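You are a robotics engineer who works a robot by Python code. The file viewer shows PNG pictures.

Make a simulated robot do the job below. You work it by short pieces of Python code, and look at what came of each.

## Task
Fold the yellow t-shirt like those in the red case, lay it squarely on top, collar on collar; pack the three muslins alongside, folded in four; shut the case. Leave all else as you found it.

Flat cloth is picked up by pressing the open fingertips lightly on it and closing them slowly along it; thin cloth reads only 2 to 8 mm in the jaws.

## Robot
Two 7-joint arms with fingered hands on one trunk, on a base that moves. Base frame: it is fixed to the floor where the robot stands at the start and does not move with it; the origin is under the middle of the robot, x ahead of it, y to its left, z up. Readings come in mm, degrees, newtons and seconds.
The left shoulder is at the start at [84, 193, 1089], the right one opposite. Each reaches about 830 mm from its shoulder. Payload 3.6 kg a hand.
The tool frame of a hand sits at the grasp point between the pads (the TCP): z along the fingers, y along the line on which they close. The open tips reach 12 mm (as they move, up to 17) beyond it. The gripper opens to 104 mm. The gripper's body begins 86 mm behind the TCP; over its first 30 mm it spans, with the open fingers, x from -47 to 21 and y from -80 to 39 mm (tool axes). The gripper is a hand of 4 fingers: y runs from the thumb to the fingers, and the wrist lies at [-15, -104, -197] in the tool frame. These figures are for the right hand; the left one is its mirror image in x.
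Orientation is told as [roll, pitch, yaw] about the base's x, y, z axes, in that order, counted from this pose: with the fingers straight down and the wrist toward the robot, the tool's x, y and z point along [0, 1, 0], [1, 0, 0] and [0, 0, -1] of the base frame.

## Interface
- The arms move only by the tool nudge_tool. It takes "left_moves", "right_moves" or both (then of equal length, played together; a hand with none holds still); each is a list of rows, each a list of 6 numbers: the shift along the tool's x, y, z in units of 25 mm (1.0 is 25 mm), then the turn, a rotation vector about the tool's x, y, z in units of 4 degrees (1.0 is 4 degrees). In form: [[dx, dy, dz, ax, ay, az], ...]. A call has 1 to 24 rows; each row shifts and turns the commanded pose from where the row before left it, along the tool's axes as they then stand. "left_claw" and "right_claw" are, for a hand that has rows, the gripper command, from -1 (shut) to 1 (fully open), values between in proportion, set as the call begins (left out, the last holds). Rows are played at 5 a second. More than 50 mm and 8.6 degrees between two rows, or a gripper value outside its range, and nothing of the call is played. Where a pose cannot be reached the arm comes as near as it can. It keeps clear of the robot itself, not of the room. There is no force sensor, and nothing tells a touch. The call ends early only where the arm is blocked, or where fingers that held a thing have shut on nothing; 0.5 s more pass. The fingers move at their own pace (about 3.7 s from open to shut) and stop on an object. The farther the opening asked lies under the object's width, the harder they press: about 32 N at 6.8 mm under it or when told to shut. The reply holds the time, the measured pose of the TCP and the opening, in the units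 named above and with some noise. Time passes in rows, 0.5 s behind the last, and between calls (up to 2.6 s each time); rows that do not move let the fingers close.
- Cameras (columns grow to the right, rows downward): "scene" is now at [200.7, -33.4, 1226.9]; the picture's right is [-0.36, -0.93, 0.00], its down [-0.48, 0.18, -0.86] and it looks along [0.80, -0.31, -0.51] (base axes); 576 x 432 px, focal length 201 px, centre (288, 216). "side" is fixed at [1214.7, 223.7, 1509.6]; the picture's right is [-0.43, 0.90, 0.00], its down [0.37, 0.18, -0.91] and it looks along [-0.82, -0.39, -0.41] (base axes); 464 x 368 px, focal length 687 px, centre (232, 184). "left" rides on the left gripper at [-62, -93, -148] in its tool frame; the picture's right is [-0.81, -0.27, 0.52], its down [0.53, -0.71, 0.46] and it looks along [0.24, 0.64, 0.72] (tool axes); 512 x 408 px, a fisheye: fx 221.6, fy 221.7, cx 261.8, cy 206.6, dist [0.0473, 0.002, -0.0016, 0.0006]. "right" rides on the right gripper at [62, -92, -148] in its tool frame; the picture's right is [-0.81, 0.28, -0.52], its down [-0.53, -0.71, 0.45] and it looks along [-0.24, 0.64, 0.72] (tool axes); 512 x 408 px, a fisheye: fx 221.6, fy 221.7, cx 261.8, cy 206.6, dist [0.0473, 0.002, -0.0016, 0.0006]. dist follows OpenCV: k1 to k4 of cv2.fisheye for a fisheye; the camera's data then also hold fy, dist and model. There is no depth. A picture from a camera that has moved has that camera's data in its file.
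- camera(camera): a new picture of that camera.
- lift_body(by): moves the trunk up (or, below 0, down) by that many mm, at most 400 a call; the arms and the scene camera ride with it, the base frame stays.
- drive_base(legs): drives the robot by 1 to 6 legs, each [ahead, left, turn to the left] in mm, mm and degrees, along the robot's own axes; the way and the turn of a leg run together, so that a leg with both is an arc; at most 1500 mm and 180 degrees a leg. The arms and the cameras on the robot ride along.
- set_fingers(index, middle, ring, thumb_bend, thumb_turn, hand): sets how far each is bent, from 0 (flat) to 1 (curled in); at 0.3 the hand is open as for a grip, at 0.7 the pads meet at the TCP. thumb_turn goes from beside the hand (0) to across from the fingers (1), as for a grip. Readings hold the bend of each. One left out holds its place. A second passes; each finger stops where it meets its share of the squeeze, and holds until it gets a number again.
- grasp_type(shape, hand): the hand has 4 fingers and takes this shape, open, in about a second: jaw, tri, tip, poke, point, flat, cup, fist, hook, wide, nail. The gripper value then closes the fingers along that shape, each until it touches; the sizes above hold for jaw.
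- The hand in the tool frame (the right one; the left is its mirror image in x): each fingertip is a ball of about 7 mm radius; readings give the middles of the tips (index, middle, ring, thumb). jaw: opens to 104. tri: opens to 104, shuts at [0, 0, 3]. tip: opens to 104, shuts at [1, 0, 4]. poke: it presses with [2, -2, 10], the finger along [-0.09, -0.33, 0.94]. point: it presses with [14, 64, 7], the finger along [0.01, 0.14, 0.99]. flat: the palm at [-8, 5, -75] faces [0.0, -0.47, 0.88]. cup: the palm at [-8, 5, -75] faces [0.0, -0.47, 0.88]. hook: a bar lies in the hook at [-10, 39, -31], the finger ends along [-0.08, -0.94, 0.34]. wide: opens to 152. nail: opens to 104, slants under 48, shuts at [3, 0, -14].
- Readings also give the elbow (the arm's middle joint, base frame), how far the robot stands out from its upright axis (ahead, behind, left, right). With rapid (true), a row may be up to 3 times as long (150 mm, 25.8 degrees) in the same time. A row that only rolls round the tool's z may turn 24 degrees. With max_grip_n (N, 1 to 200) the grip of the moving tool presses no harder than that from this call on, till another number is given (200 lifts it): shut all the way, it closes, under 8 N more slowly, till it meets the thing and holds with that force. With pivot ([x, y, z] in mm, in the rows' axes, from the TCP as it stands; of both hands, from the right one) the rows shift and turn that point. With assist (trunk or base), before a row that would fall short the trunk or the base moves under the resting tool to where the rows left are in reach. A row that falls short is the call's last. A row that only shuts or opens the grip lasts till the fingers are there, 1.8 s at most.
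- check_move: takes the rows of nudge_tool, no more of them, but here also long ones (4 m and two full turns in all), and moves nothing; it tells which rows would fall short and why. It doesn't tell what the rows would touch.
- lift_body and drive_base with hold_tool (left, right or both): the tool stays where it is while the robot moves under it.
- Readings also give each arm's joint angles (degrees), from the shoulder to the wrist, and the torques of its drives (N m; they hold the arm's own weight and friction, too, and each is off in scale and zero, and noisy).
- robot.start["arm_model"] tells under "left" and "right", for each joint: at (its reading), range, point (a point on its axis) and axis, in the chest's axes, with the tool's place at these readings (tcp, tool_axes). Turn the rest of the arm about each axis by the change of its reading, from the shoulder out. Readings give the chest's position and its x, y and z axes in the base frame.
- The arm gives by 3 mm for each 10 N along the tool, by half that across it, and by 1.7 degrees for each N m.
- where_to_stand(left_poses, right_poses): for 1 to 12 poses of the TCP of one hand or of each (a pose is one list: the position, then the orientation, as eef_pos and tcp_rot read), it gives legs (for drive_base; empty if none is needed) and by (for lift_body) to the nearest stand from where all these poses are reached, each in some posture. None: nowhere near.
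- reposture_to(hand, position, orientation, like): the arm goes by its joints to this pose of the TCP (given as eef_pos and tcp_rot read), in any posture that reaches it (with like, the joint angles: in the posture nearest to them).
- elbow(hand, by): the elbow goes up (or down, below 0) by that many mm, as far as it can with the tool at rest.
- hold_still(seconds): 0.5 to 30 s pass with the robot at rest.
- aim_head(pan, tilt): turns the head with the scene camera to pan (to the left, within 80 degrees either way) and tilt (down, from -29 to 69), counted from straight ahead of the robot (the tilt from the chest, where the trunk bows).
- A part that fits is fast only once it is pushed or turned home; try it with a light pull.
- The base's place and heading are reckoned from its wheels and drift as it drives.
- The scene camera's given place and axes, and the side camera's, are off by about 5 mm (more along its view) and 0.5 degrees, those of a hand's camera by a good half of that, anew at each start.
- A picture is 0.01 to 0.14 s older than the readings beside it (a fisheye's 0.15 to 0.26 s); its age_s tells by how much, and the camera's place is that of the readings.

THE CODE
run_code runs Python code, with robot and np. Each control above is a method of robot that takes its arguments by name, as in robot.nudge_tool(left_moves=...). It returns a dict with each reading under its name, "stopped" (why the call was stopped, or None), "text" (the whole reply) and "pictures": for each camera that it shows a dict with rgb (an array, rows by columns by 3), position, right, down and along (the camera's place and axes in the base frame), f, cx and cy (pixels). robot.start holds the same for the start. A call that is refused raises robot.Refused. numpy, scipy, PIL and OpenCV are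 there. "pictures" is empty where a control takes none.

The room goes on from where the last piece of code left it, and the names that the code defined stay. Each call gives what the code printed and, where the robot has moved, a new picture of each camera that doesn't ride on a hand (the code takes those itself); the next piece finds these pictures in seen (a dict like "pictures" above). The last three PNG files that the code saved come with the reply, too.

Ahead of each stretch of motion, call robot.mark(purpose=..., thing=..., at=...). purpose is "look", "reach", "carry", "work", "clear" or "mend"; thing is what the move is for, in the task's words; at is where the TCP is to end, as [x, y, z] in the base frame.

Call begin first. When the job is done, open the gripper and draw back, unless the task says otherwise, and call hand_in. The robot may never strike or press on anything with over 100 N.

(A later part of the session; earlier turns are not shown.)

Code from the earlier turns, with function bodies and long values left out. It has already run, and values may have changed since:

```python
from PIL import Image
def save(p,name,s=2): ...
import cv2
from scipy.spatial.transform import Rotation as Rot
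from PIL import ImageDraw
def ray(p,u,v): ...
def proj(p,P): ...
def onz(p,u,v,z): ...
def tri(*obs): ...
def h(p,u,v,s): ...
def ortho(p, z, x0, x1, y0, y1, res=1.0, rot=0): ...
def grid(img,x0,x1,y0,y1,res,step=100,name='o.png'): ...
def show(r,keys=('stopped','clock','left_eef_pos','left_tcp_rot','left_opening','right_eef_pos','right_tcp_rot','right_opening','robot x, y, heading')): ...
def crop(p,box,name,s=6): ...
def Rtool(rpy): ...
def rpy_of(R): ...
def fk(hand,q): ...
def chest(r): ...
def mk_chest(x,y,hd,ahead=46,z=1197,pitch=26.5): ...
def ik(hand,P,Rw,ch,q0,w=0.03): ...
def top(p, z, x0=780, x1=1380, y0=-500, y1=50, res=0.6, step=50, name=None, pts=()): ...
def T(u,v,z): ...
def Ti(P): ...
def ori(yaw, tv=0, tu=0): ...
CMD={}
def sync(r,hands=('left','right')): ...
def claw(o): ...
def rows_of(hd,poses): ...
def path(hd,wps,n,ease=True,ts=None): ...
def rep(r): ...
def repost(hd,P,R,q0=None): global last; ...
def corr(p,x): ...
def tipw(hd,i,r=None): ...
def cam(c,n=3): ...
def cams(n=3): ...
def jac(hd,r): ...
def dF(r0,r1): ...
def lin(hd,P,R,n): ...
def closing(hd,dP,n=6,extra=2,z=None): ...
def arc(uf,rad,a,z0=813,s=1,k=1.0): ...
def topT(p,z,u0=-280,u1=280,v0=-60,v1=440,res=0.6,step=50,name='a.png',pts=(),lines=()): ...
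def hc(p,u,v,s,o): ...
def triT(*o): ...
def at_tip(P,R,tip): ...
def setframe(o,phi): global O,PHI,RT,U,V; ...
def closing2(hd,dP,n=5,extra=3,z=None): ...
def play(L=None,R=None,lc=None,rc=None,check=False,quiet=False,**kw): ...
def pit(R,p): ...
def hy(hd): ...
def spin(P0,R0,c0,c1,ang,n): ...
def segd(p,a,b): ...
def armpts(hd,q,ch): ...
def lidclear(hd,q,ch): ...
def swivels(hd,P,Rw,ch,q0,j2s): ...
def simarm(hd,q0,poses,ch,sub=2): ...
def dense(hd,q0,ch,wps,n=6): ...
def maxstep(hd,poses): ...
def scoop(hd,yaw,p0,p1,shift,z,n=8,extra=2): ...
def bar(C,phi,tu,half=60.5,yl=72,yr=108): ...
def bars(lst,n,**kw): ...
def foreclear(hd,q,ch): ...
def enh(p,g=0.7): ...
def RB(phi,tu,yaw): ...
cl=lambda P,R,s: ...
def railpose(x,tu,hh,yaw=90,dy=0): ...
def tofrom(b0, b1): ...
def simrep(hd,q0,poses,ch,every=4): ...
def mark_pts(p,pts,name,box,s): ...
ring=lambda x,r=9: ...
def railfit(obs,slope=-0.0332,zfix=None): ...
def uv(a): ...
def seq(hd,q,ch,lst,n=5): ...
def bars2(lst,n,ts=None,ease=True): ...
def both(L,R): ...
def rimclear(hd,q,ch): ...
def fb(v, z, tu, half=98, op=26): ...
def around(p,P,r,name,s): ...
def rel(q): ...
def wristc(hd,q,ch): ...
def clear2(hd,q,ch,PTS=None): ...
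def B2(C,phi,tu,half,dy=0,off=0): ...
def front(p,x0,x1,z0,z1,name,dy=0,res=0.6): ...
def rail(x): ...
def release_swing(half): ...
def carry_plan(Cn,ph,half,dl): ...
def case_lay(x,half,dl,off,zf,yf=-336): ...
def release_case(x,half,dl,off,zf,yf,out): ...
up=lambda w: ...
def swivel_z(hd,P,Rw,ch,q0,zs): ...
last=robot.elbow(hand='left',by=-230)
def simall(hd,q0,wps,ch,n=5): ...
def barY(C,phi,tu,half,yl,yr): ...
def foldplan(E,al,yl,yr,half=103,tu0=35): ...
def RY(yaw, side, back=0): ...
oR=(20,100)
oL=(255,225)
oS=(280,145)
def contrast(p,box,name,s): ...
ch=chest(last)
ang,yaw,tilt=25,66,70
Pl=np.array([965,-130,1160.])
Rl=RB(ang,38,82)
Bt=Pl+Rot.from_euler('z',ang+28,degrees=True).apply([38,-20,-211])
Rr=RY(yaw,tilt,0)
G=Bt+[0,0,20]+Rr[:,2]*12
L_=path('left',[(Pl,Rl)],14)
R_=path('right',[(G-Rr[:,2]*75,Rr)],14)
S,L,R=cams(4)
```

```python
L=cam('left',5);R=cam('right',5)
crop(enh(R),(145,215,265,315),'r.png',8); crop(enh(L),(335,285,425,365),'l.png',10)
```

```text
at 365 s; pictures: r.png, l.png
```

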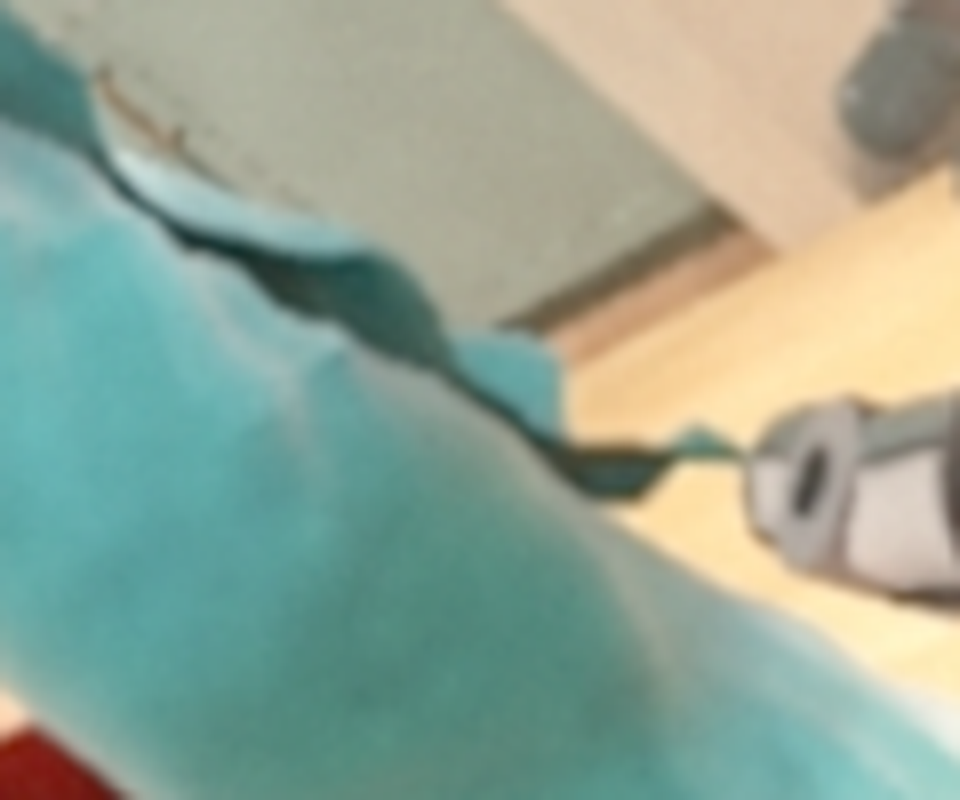

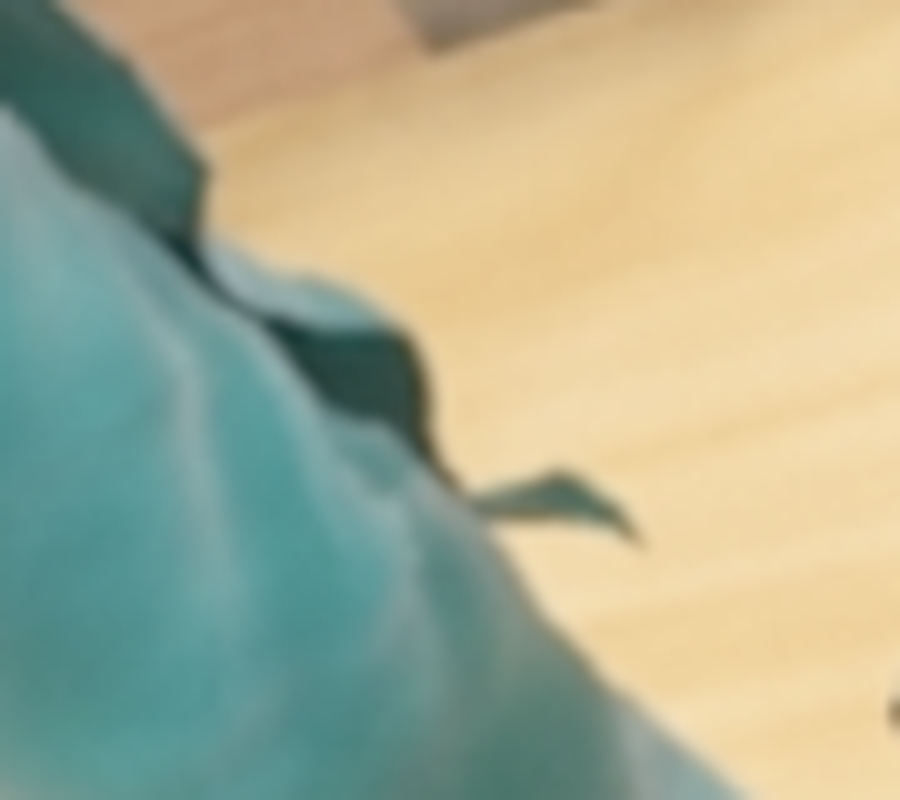

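```python
oR=(145,215);oL=(335,285)
res={}
for nm,a,b in[('tip',(762,468),(645,550)),('B2',(697,427),(562,472)),('kink',(385,255),(410,335)),('edge',(560,445),(470,500)),('kink2',(100,110),(205,175))]:
    X,e=tri(hc(R,*a,8,oR),hc(L,*b,10,oL)); res[nm]=X; print(nm,X,e,'tool',(CMD['right'][1].T@(X-CMD['right'][0])).round(1))
print(CMD['right'][1].round(2))
```

```text
tip [1001.  -106.   949.9] [1.1, 1.0] tool [-16.3   4.   74.1]
B2 [990.9 -93.5 952.5] [0.3, 0.3] tool [-8.9 11.4 86.7]
kink [ 995.9 -111.6 1015.4] [0.7, 0.6] tool [46.1 -3.1 54. ]
edge [ 986.2 -108.6  974.5] [0.1, 0.1] tool [11.1 -4.4 77.4]
kink2 [ 990.3 -115.8 1054.3] [0.2, 0.2] tool [83.8 -9.3 43.9]
[[-0.3  0.4 -0.9]
 [ 0.1  0.9  0.4]
 [ 0.9 -0.  -0.3]]
at 365 s; pictures: none, as the robot has not moved
```

```python
P,Rr=CMD['right']
G=P+Rr@np.array([5,2,81.])
robot.mark(purpose='mend',thing='teal muslin',at=[float(x) for x in G.round()])
R_=path('right',[(G,Rr)],9)
play(R=R_)
L=cam('left',3);R=cam('right',3)
crop(enh(R),(170,180,320,330),'r.png',6); crop(enh(L),(335,275,455,385),'l.png',8)
```

```text
t=367.6 stopped=None
 left uvz=[ 964.9 -130.3 1160. ] err=[-0.1 -0.3  0. ] ang=0.2 open=0.0 q=[64.3, -7.9, -61.9, 116.0, -37.1, -115.1, 44.3] el=[ 800. -347. 1069.]
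   tips=[[-5.4, 4.2, 5.8], [10.5, 1.1, 4.6], [27.0, -0.8, 0.5], [-1.3, -6.3, 3.5]] tq=[10.35, -4.87, 3.82, 3.69, -0.93, 0.74, 0.3]
 right uvz=[ 987.5 -102.4  968.6] err=[-0.1 -0.1  1.1] ang=0.4 open=28.1 q=[44.4, 55.3, -66.3, 118.6, 148.9, 39.8, -14.8] el=[1371. -398. 1094.]
   tips=[[5.6, 22.4, 4.1], [-11.3, 23.0, 3.6], [-27.7, 22.9, 0.4], [0.7, -21.7, 3.4]] tq=[7.95, 3.29, 6.34, 5.33, -0.9, 0.1, -0.12] 
 chest [958.9, -579.7, 1272.3] [963.4, -600.2, 97.9]
at 368 s; pictures: scene, side, r.png, l.png
```

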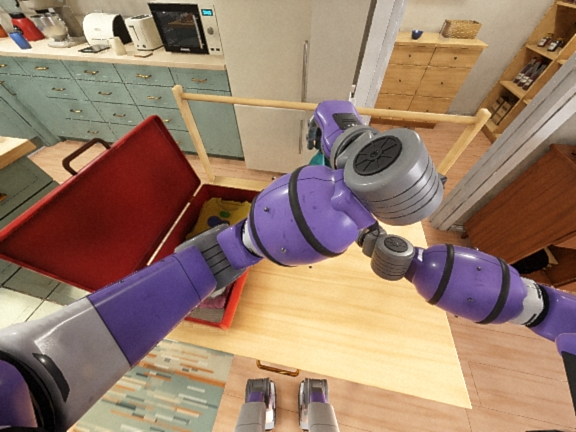

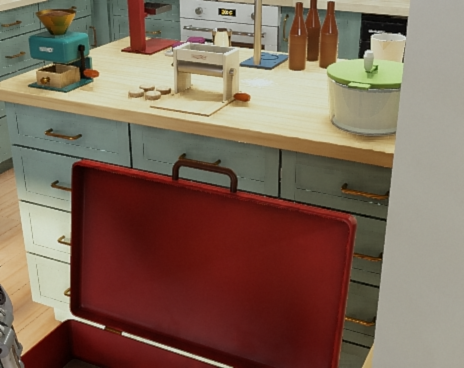

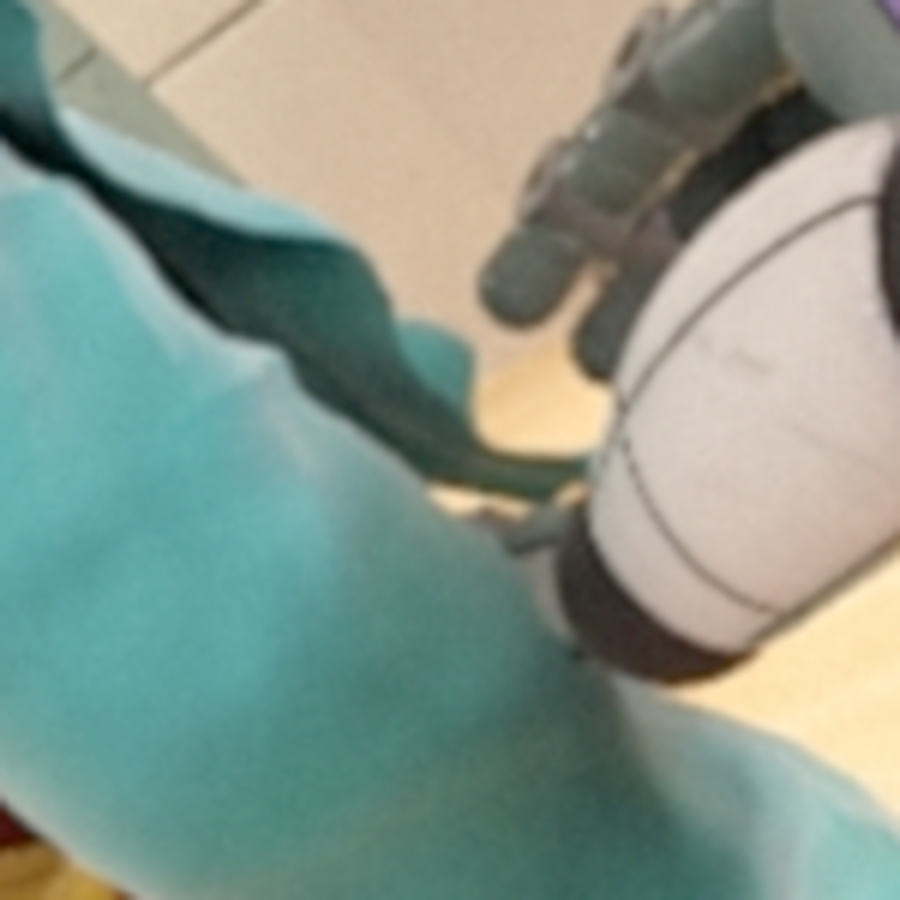

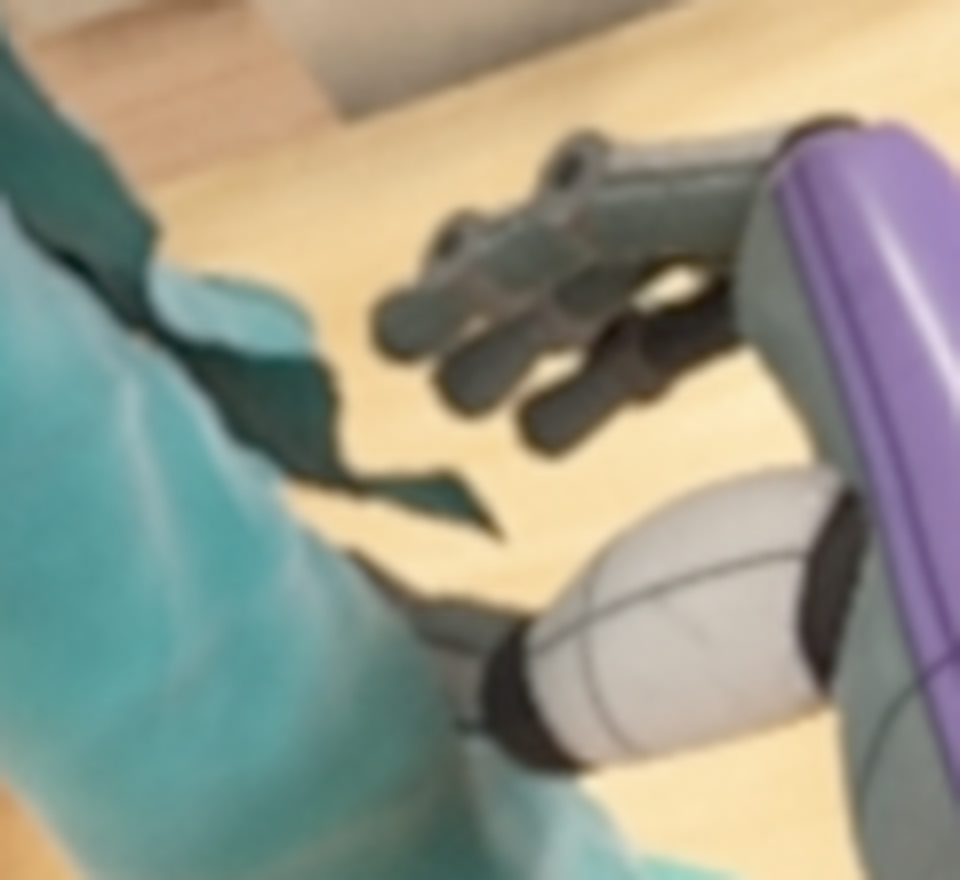

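```python
P=np.array(last['right_eef_pos']);Rr=Rtool(last['right_tcp_rot'])
oR=(170,180);oL=(335,275)
for nm,a,b in[('kink',(350,245),(325,362)),('edge',(490,450),(355,475))]:
    X,e=tri(hc(R,*a,6,oR),hc(L,*b,8,oL)); print(nm,X,e,'tool',(Rr.T@(X-P)).round(1))
def draw(p,box,s,name,lines):
    im=Image.fromarray(enh(p)['rgb']).crop(box); im=im.resize((im.width*s,im.height*s),Image.LANCZOS); d=ImageDraw.Draw(im)
    for pts,col in lines:
        for Q in pts:
            u,v=proj(p,Q); u=(u-box[0]+.5)*s; v=(v-box[1]+.5)*s; d.ellipse([u-3,v-3,u+3,v+3],fill=col)
    im.save(name)
ln=[([P+Rr@np.array([2,y,4]) for y in(-20,-10,0,10,20)],(255,0,0)),([P+Rr@np.array([x,0,4]) for x in(-30,-20,-10,10,20,30)],(0,0,255)),([P+Rr@np.array([2,0,z]) for z in(-16,-6,14,24)],(255,255,0))]
draw(R,(170,180,320,330),6,'r.png',ln); draw(L,(335,275,455,385),8,'l.png',ln)
```

```text
kink [ 994.4 -113.4 1014. ] [0.2, 0.1] tool [ 39.   -7.5 -25.6]
edge [ 980.6 -103.7  969.9] [0.5, 0.3] tool [ 3.2 -4.   5. ]
at 368 s; pictures: r.png, l.png
```

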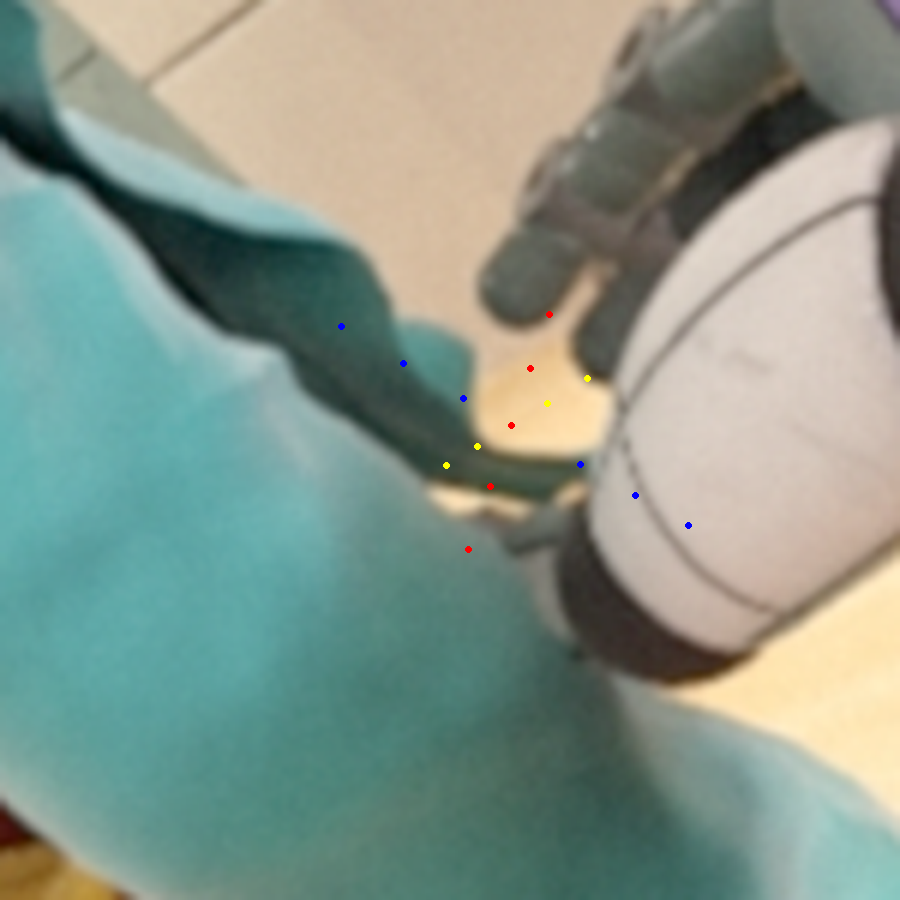

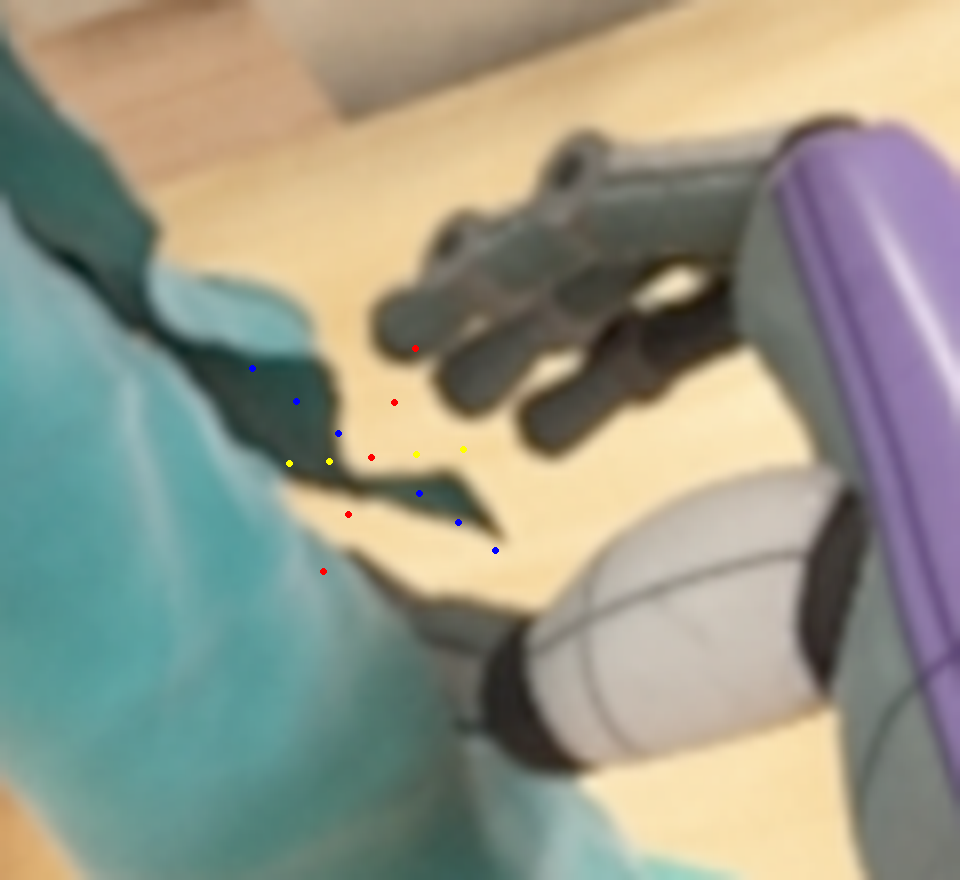

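```python
P,Rr=CMD['right']
G=P+Rr@np.array([1,0,6.])
robot.mark(purpose='mend',thing='teal muslin',at=[float(x) for x in G.round()])
R_=path('right',[(G,Rr)],2)+[(G,Rr)]*5
play(R=R_,rc=0,max_grip_n=14)
L=cam('left',3);R=cam('right',3)
crop(enh(R),(170,180,320,330),'r.png',6); crop(enh(L),(335,275,455,385),'l.png',8)
```

```text
t=369.6 stopped=None
 left uvz=[ 964.8 -130.3 1159.9] err=[-0.2 -0.3 -0.1] ang=0.2 open=0.0 q=[64.3, -7.9, -61.9, 116.0, -37.1, -115.1, 44.3] el=[ 800. -347. 1069.]
   tips=[[-5.4, 4.2, 5.8], [10.5, 1.1, 4.6], [27.0, -0.8, 0.5], [-1.3, -6.3, 3.5]] tq=[10.79, -5.7, 3.94, 3.8, -0.89, 0.74, 0.27]
 right uvz=[982.1 -99.6 967.2] err=[-0.1  0.3  0.8] ang=0.4 open=0.0 q=[44.9, 54.1, -66.5, 117.8, 149.3, 40.0, -15.4] el=[1367. -395. 1091.]
   tips=[[8.1, 1.5, 3.9], [-10.8, 1.5, 5.4], [-28.6, 0.0, 1.0], [-0.7, -7.7, 4.6]] tq=[8.17, 3.32, 6.28, 5.33, -0.9, 0.08, -0.12] 
 chest [958.9, -579.7, 1272.3] [963.4, -600.2, 97.9]
at 370 s; pictures: scene, side, r.png, l.png
```

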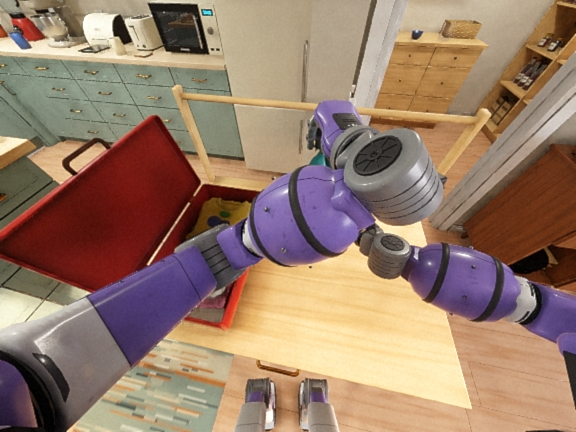

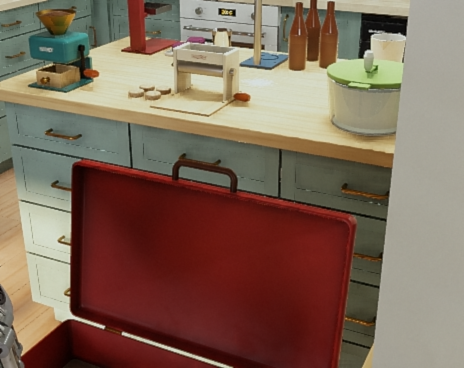

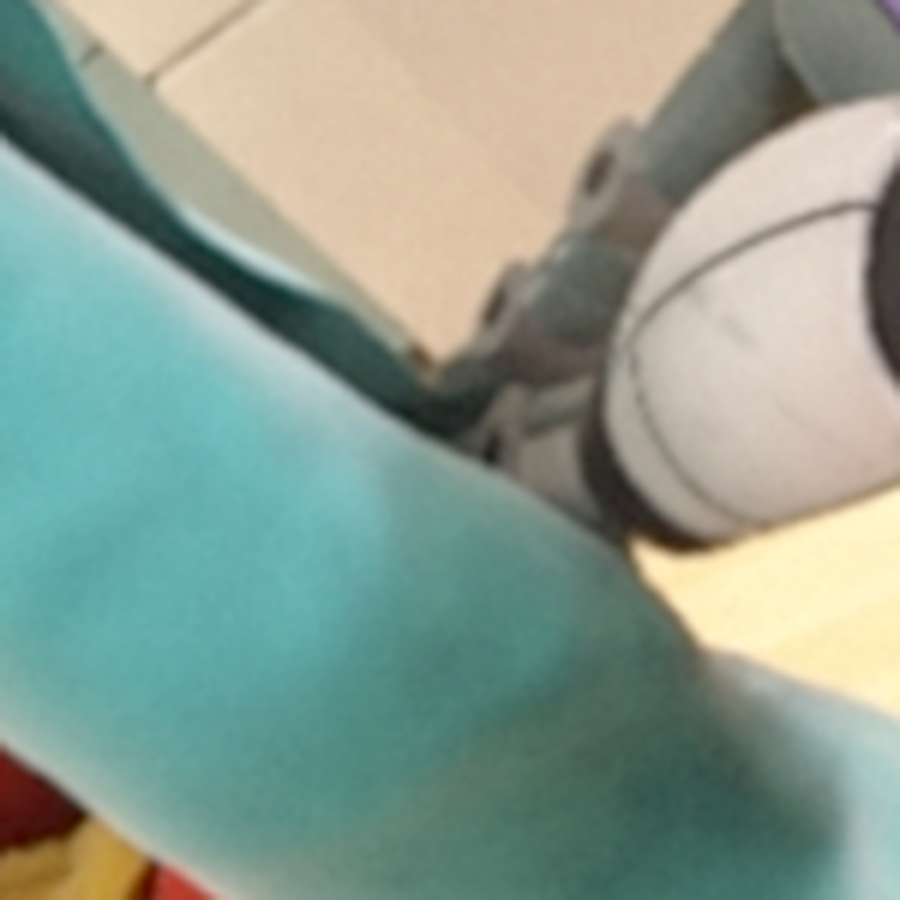

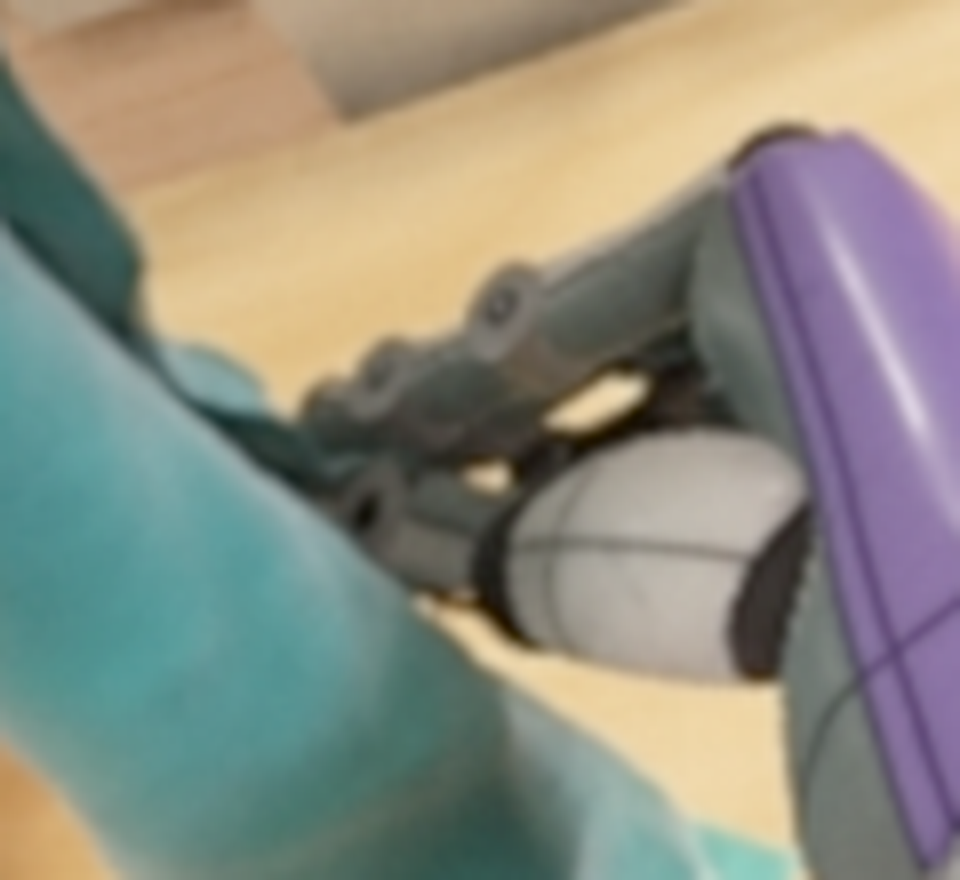

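```python
L_=path('left',[([940,-134,1150],RB(29,38,82))],10)
R_=path('right',[([1015,-92,985],RY(76,62,5)),([1045,-72,1012],RY(90,52,12))],10)
both(L_,R_); print([round(np.linalg.norm(a[0]-b[0])) for a,b in zip(L_,R_)])
robot.mark(purpose='mend',thing='teal muslin',at=[1045,-72,1012])
play(L_,R_)
L=cam('left',2);R=cam('right',2)
save(enh(R),'r.png',2); save(enh(L),'l.png',2)
```

```text
steps [3.4 0.5] [10.2  2.9] cam 102.0
left maxerr 0.0 fore 289 lid 289 q [  60.   -7.  -60.  117.  -42. -115.   42.] el [ 797. -361. 1053.] j4min 116
right maxerr 0.1 fore 606 lid 446 q [ 101.   68. -116.  118.  164.   26.  -20.] el [1404. -356. 1239.] j4min 118
[194, 191, 189, 186, 184, 183, 183, 183, 184, 184]
t=372.2 stopped=None
 left uvz=[ 940.  -133.9 1150.3] err=[0.  0.1 0.3] ang=0.0 open=0.0 q=[60.7, -6.9, -60.1, 117.6, -42.2, -115.3, 42.2] el=[ 796. -360. 1053.]
   tips=[[-5.4, 4.2, 5.8], [10.5, 1.1, 4.6], [27.0, -0.8, 0.5], [-1.3, -6.3, 3.5]] tq=[9.98, -6.0, 3.32, 3.69, -0.88, 0.84, 0.31]
 right uvz=[1045.2  -71.3 1013.1] err=[0.2 0.7 1.1] ang=0.2 open=0.0 q=[102.0, 68.0, -116.1, 118.2, 164.0, 25.8, -19.8] el=[1404. -356. 1240.]
   tips=[[7.8, 0.9, 3.8], [-10.8, 1.5, 5.4], [-28.4, -1.0, 1.2], [-0.6, -6.9, 4.6]] tq=[9.21, -0.8, 7.67, 1.38, -0.66, 0.33, -0.07] 
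 chest [959.0, -579.3, 1271.8] [963.4, -600.2, 97.9]
at 372 s; pictures: scene, side, r.png, l.png
```

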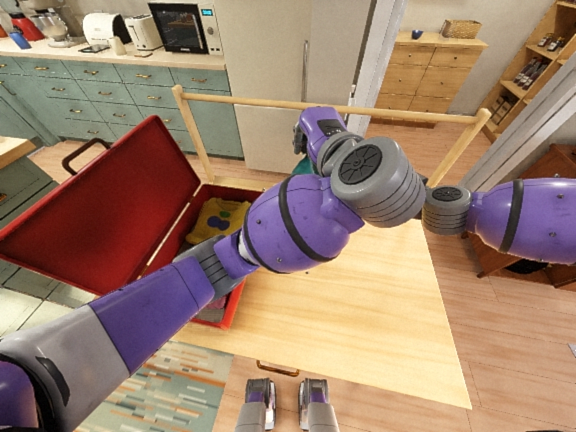

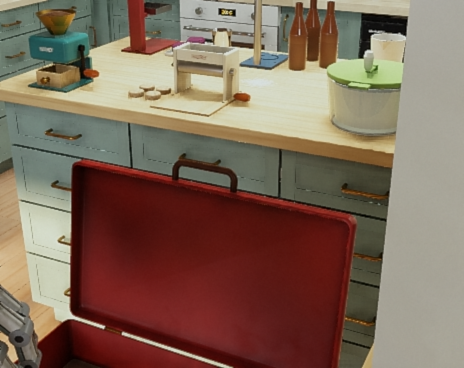

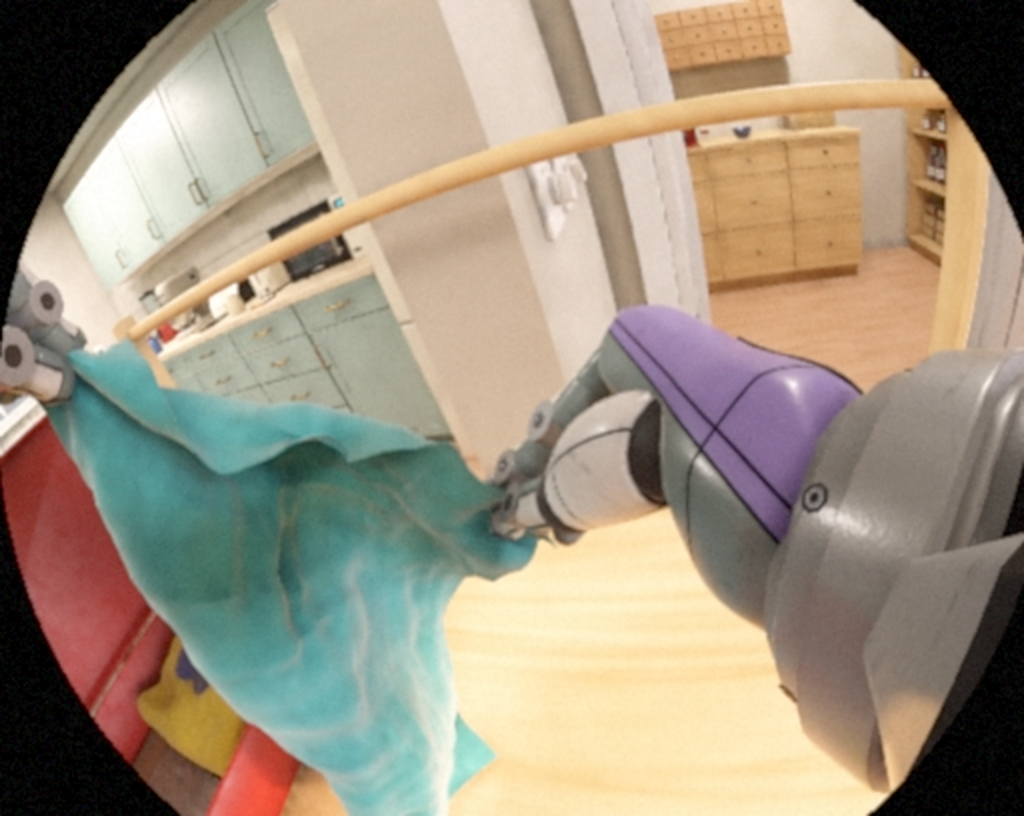

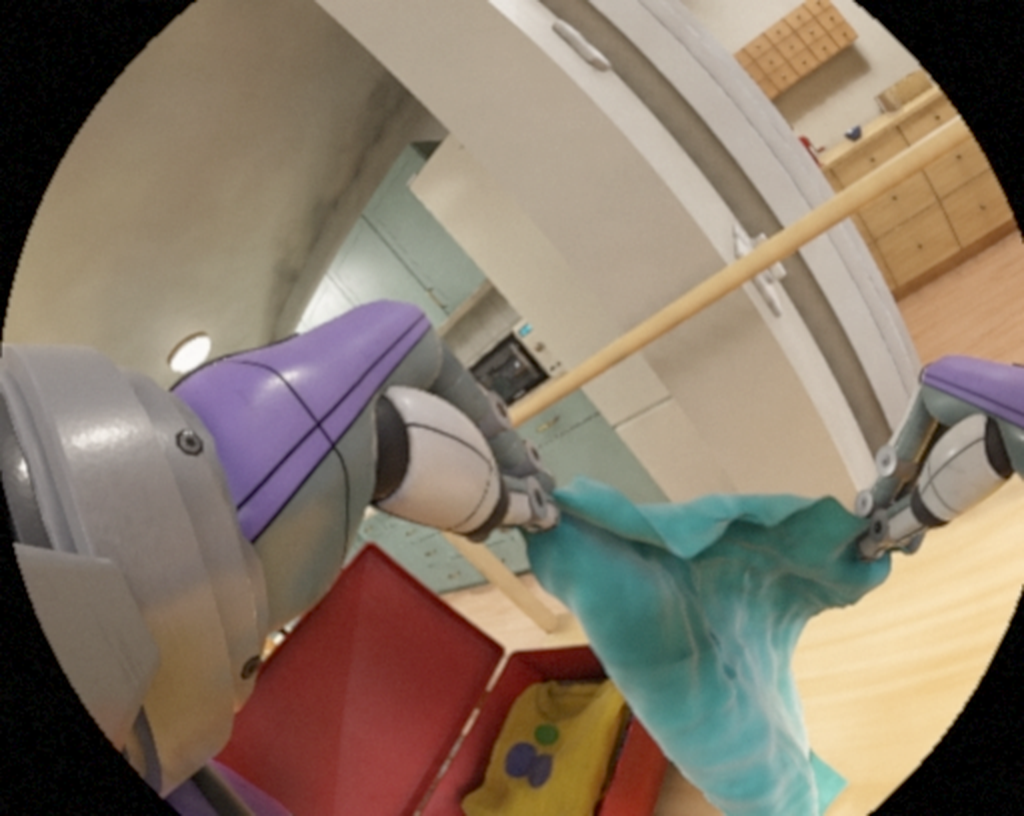

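```python
L_=path('left',[([910,-140,1136],RB(35,38,82)),([888,-143,1120],RB(40,38,82))],14,ts=[.5,1])
R_=path('right',[([1052,-42,1068],RY(112,32,24)),([1033,-21,1120],RY(130,12,34))],14,ts=[.5,1])
both(L_,R_); print([round(np.linalg.norm(a[0]-b[0])) for a,b in zip(L_,R_)])
for q,e in simarm('right',last['right_joint angles'],R_,chest(last)): print(q.round(),round(e,1),armpts('right',q,chest(last))[1].round())
play(L_,R_,check=True)
```

```text
steps [5.6 1.1] [10.7  4.7] cam 95.0
left maxerr 0.1 fore 272 lid 272 q [  53.   -5.  -57.  118.  -53. -115.   42.] el [ 788. -390. 1024.] j4min 118
right maxerr 0.1 fore 687 lid 507 q [ 137.   59. -137.  111.  151.    9.  -38.] el [1378. -333. 1335.] j4min 111
[184, 183, 183, 183, 183, 184, 185, 187, 188, 189, 189, 189, 189, 189]
[ 105.   68. -119.  118.  164.   25.  -21.] 0.0 [1403. -354. 1247.]
[ 110.   67. -123.  118.  164.   24.  -22.] 0.0 [1402. -352. 1257.]
[ 115.   66. -127.  117.  164.   23.  -23.] 0.0 [1400. -349. 1269.]
[ 121.   65. -132.  116.  164.   21.  -24.] 0.0 [1398. -346. 1282.]
[ 126.   64. -136.  116.  164.   20.  -25.] 0.0 [1394. -343. 1295.]
[ 130.   63. -139.  115.  163.   18.  -27.] 0.0 [1390. -340. 1309.]
[ 134.   61. -142.  114.  163.   16.  -29.] 0.0 [1386. -338. 1322.]
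[ 135.   61. -141.  114.  161.   15.  -31.] 0.0 [1386. -339. 1325.]
[ 136.   61. -141.  113.  159.   14.  -32.] 0.0 [1385. -338. 1327.]
[ 136.   60. -140.  112.  157.   13.  -34.] 0.0 [1384. -338. 1329.]
[ 137.   60. -139.  112.  155.   12.  -35.] 0.0 [1382. -337. 1331.]
[ 137.   60. -138.  111.  153.   11.  -36.] 0.1 [1381. -335. 1333.]
[ 137.   59. -138.  111.  152.   10.  -37.] 0.0 [1379. -334. 1334.]
[ 137.   59. -137.  111.  151.    9.  -38.] 0.0 [1378. -333. 1335.]
every row is in reach
left fingertips at the last pose, as now bent (base frame): [[888.0, -135.0, 1118.0], [877.0, -146.0, 1119.0], [866.0, -158.0, 1122.0], [889.0, -145.0, 1113.0]]
right fingertips at the last pose, as now bent (base frame): [[1025.0, -24.0, 1120.0], [1039.0, -11.0, 1115.0], [1054.0, -3.0, 1114.0], [1035.0, -23.0, 1113.0]]
at 373 s; pictures: scene, side
```

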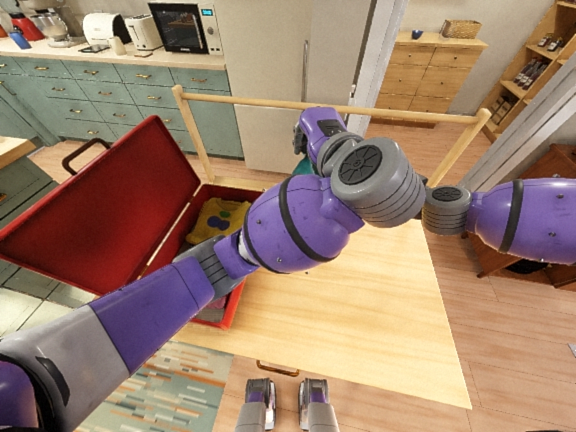

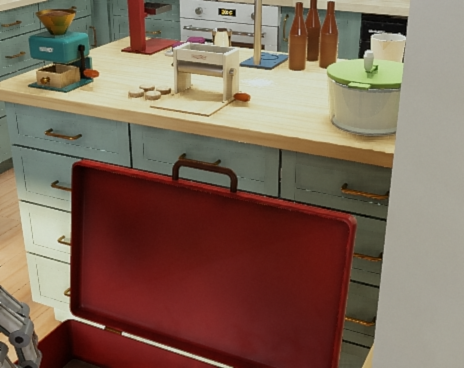

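```python
ch=chest(last)
def tail(E=(960,-82),al=40,half=94):
    e=uv(al+90)[:2]; E=np.array(E,float); out=[]
    for s,z,tu in[(-60,1030,32),(-140,950,27),(-90,915,20),(-20,822,10)]:
        out.append((np.r_[E+e*s+uv(al)[:2]*half,z],RY(al+90,10,tu)))
    return out
for nm,w in[('a',[([1052,-42,1068],RY(112,32,24)),([1033,-21,1120],RY(130,12,34))]),
            ('b',[([1052,-42,1068],RY(122,42,12)),([1033,-21,1120],RY(135,15,30))]),
            ('c',[([1052,-42,1068],RY(110,22,5)),([1033,-21,1120],RY(130,10,30))]),
            ('d',[([1052,-42,1068],RY(105,15,25)),([1033,-21,1120],RY(130,10,34))])]:
    print(nm); simall('right',last['right_joint angles'],w+tail(),ch,n=7)
```

```text
a
   r 0 err 0.0 [ 134.   61. -142.  114.  164.   16.  -30.] el [1386. -338. 1321.] lid 
   r 1 err 0.1 [ 137.   59. -137.  111.  151.    9.  -38.] el [1378. -333. 1335.] lid 
   r 2 err 0.0 [ 120.   69. -131.  115.  137.   12.  -40.] el [1410. -363. 1277.] lid 
   r 3 err 0.0 [  98.   80. -120.  116.  109.    9.  -25.] el [1435. -413. 1239.] lid 
   r 4 err 0.0 [ 106.   64. -130.  106.  129.    9.  -36.] el [1393. -340. 1244.] lid 
   r 5 err 0.0 [  91.   43. -119.   79.  128.   -1.  -31.] el [1308. -277. 1186.] lid 
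b
   r 0 err 0.0 [ 121.   60. -123.   94.  162.  -22.  -27.] el [1379. -324. 1291.] lid 
   r 1 err 0.0 [ 131.   60. -128.  104.  148.   -5.  -35.] el [1379. -330. 1320.] lid 
   r 2 err 0.0 [ 120.   70. -131.  115.  138.   12.  -41.] el [1410. -363. 1276.] lid 
   r 3 err 0.0 [  97.   80. -118.  116.  109.    9.  -26.] el [1436. -414. 1238.] lid 
   r 4 err 0.0 [ 106.   64. -129.  106.  129.    9.  -37.] el [1394. -341. 1243.] lid 
   r 5 err 0.0 [  91.   43. -120.   79.  130.   -1.  -32.] el [1308. -277. 1186.] lid 
c
   r 0 err 22.0 [ 143.   50. -145.  106.  103.  -13.   36.] el [1347. -317. 1372.] lid 
   r 1 err 0.0 [ 129.   61. -124.  110.   43.  -10.   66.] el [1384. -334. 1315.] lid 
   r 2 err 0.0 [ 90.  74. -95. 115.  12.  -9.  77.] el [1420. -383. 1229.] lid 
   r 3 err 0.0 [ 51.  80. -67. 116.  -9.  -3.  87.] el [1439. -437. 1206.] lid 
   r 4 err 0.0 [  89.   68. -107.  106.    7.   -6.   80.] el [1404. -362. 1213.] lid 
   r 5 err 0.0 [  92.   43. -121.   78.   15.    1.   84.] el [1306. -275. 1189.] lid 
d
   r 0 err 18.0 [ 134.   56. -147.  120.  163.   38.  -38.] el [1367. -320. 1331.] lid 
   r 1 err 14.4 [ 138.   58. -138.  111.  154.   11.  -42.] el [1377. -333. 1339.] lid 
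   r 2 err 0.0 [ 119.   70. -130.  115.  138.   12.  -42.] el [1411. -364. 1275.] lid 
   r 3 err 0.0 [  96.   80. -117.  116.  109.    9.  -26.] el [1436. -415. 1237.] lid 
   r 4 err 0.0 [ 105.   64. -129.  106.  130.    9.  -37.] el [1394. -342. 1243.] lid 
   r 5 err 0.0 [  91.   43. -120.   79.  131.   -1.  -33.] el [1308. -277. 1186.] lid
at 373 s; pictures: none, as the robot has not moved
```

```python
robot.mark(purpose='mend',thing='teal muslin',at=[1033,-21,1120])
play(L_,R_)
L=cam('left',2);R=cam('right',2)
save(enh(R),'r.png',2); save(enh(L),'l.png',2)
```

```text
t=375.9 stopped=None
 left uvz=[ 888.  -143.2 1120.1] err=[-0.  -0.2  0.1] ang=0.1 open=0.0 q=[53.2, -4.4, -57.5, 118.1, -52.8, -115.4, 42.1] el=[ 786. -388. 1026.]
   tips=[[-5.4, 4.2, 5.8], [10.5, 1.1, 4.6], [27.0, -0.8, 0.5], [-1.3, -6.3, 3.5]] tq=[9.45, -5.79, 2.86, 3.68, -0.98, 0.64, 0.32]
 right uvz=[1033.4  -20.3 1120.3] err=[0.4 0.7 0.3] ang=0.2 open=0.0 q=[136.3, 59.1, -136.3, 110.4, 152.6, 9.1, -39.7] el=[1378. -333. 1335.]
   tips=[[7.8, 0.9, 3.8], [-10.8, 1.6, 4.4], [-28.4, -1.0, 1.2], [-1.9, -7.0, 4.9]] tq=[12.09, -4.36, 8.08, -1.18, -0.16, 0.75, -0.1] 
 chest [958.9, -579.6, 1272.2] [963.4, -600.2, 97.9]
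at 376 s; pictures: scene, side, r.png, l.png
```

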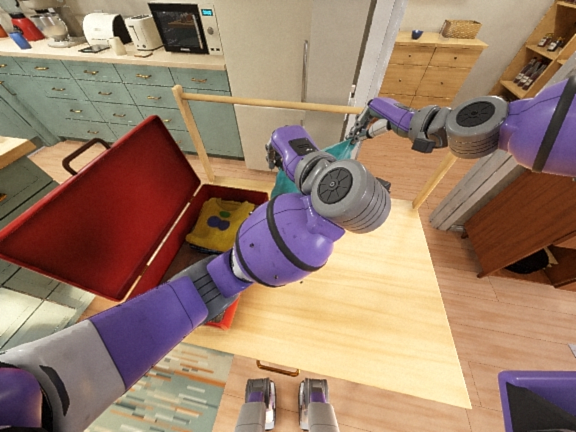

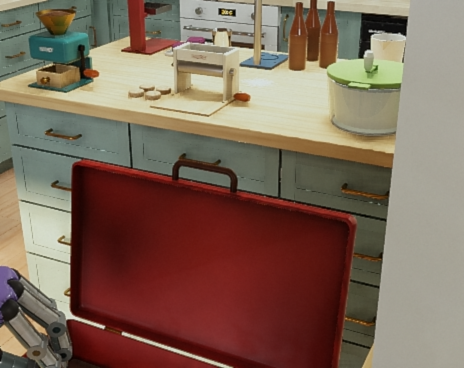

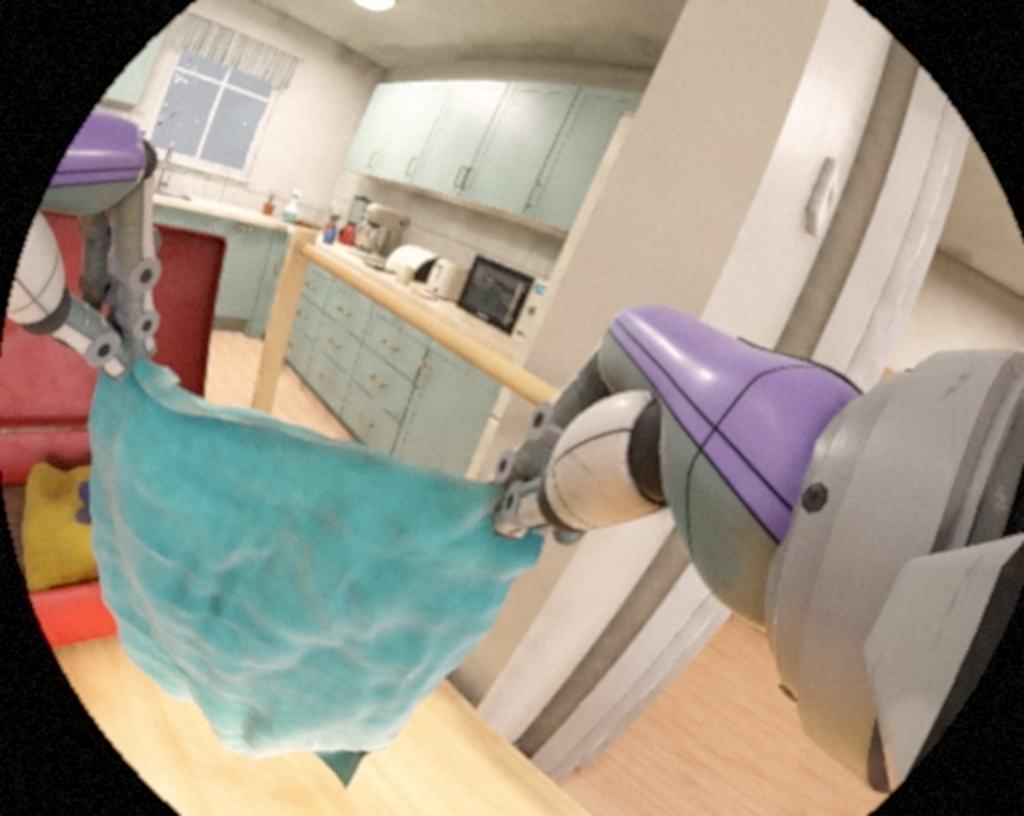

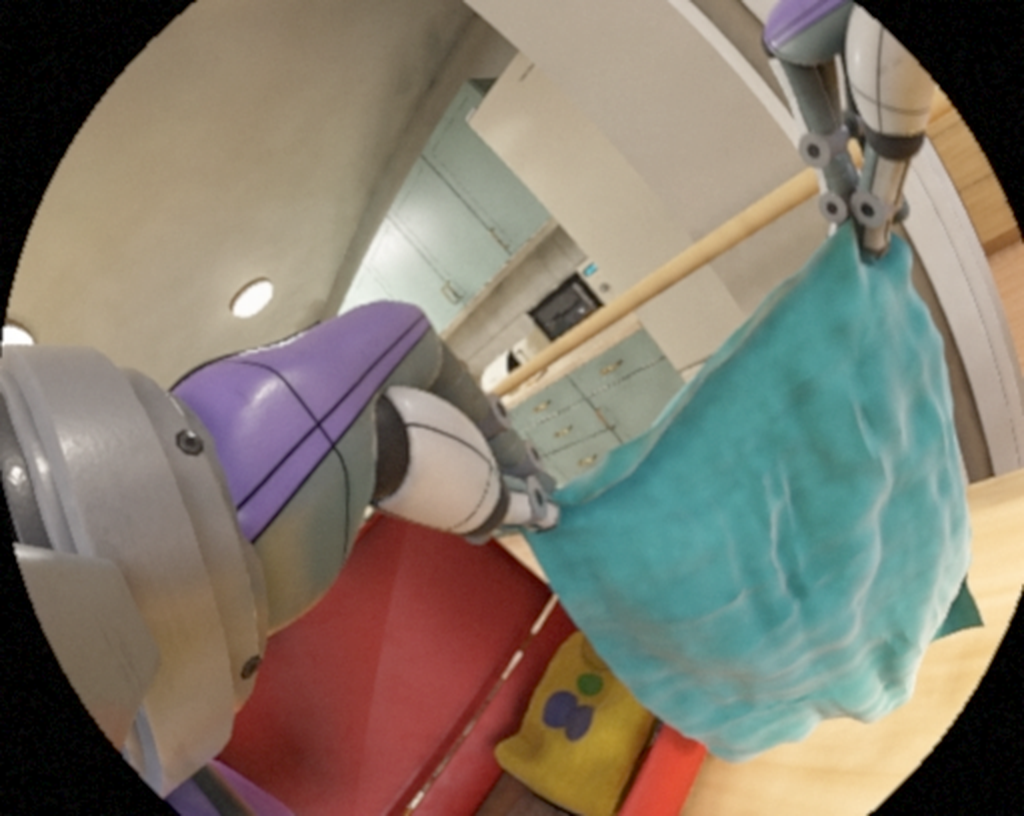

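```python
L=cam('left',5);R=cam('right',5)
print('C',tri(h(R,346,787,2),h(L,984,625,2)))
print('LB',tri(h(R,128,655,2),h(L,730,760,2)))
print('mid',tri(h(R,190,700,2),h(L,825,718,2)))
print('mid2',tri(h(R,245,755,2),h(L,872,722,2)))
print('mid3',tri(h(R,318,752,2),h(L,935,640,2)))
crop(R,(30,240,290,408),'r.png',4); crop(L,(290,220,512,408),'l.png',4)
setframe((960,-82),40)
def frontT(p,name,v=0,u0=-180,u1=180,z0=780,z1=1160,res=0.45):
    us=np.arange(u0,u1,res); zs=np.arange(z1,z0,-res); U,Z=np.meshgrid(us,zs)
    o=T(0,v,0); ex=T(1,v,0)-o
    Pw=o+U[...,None]*ex+Z[...,None]*np.array([0,0,1.])
    q=proj(p,Pw).astype(np.float32); img=cv2.remap(p['rgb'],q[...,0],q[...,1],cv2.INTER_CUBIC)
    im=Image.fromarray(img); d=ImageDraw.Draw(im,'RGBA')
    for u in range(-150,151,50): c=(u-u0)/res; d.line([(c,0),(c,im.height)],fill=(0,0,0,60)); d.text((c+2,2),str(u),fill=(0,0,255,255))
    for z in range(800,1160,50): r=(z1-z)/res; d.line([(0,r),(im.width,r)],fill=(0,0,0,60)); d.text((2,r),str(z),fill=(0,0,255,255))
    return im
a=frontT(L,'');b=frontT(R,''); im=Image.new('RGB',(a.width*2,a.height)); im.paste(a,(0,0)); im.paste(b,(a.width,0)); im.save('s.png')
```

```text
C (array([1026.9,  -46.2,  837.4]), [1.4, 1.5])
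LB (array([ 842.2, -145.9,  832.1]), [0.0, 0.0])
mid (array([ 921.5, -118.6,  866.5]), [1.4, 1.4])
mid2 (array([924.3, -73.2, 732.8]), [0.8, 0.8])
mid3 (array([987.3, -41.3, 821.2]), [1.9, 2.0])
at 377 s; pictures: r.png, l.png, s.png
```

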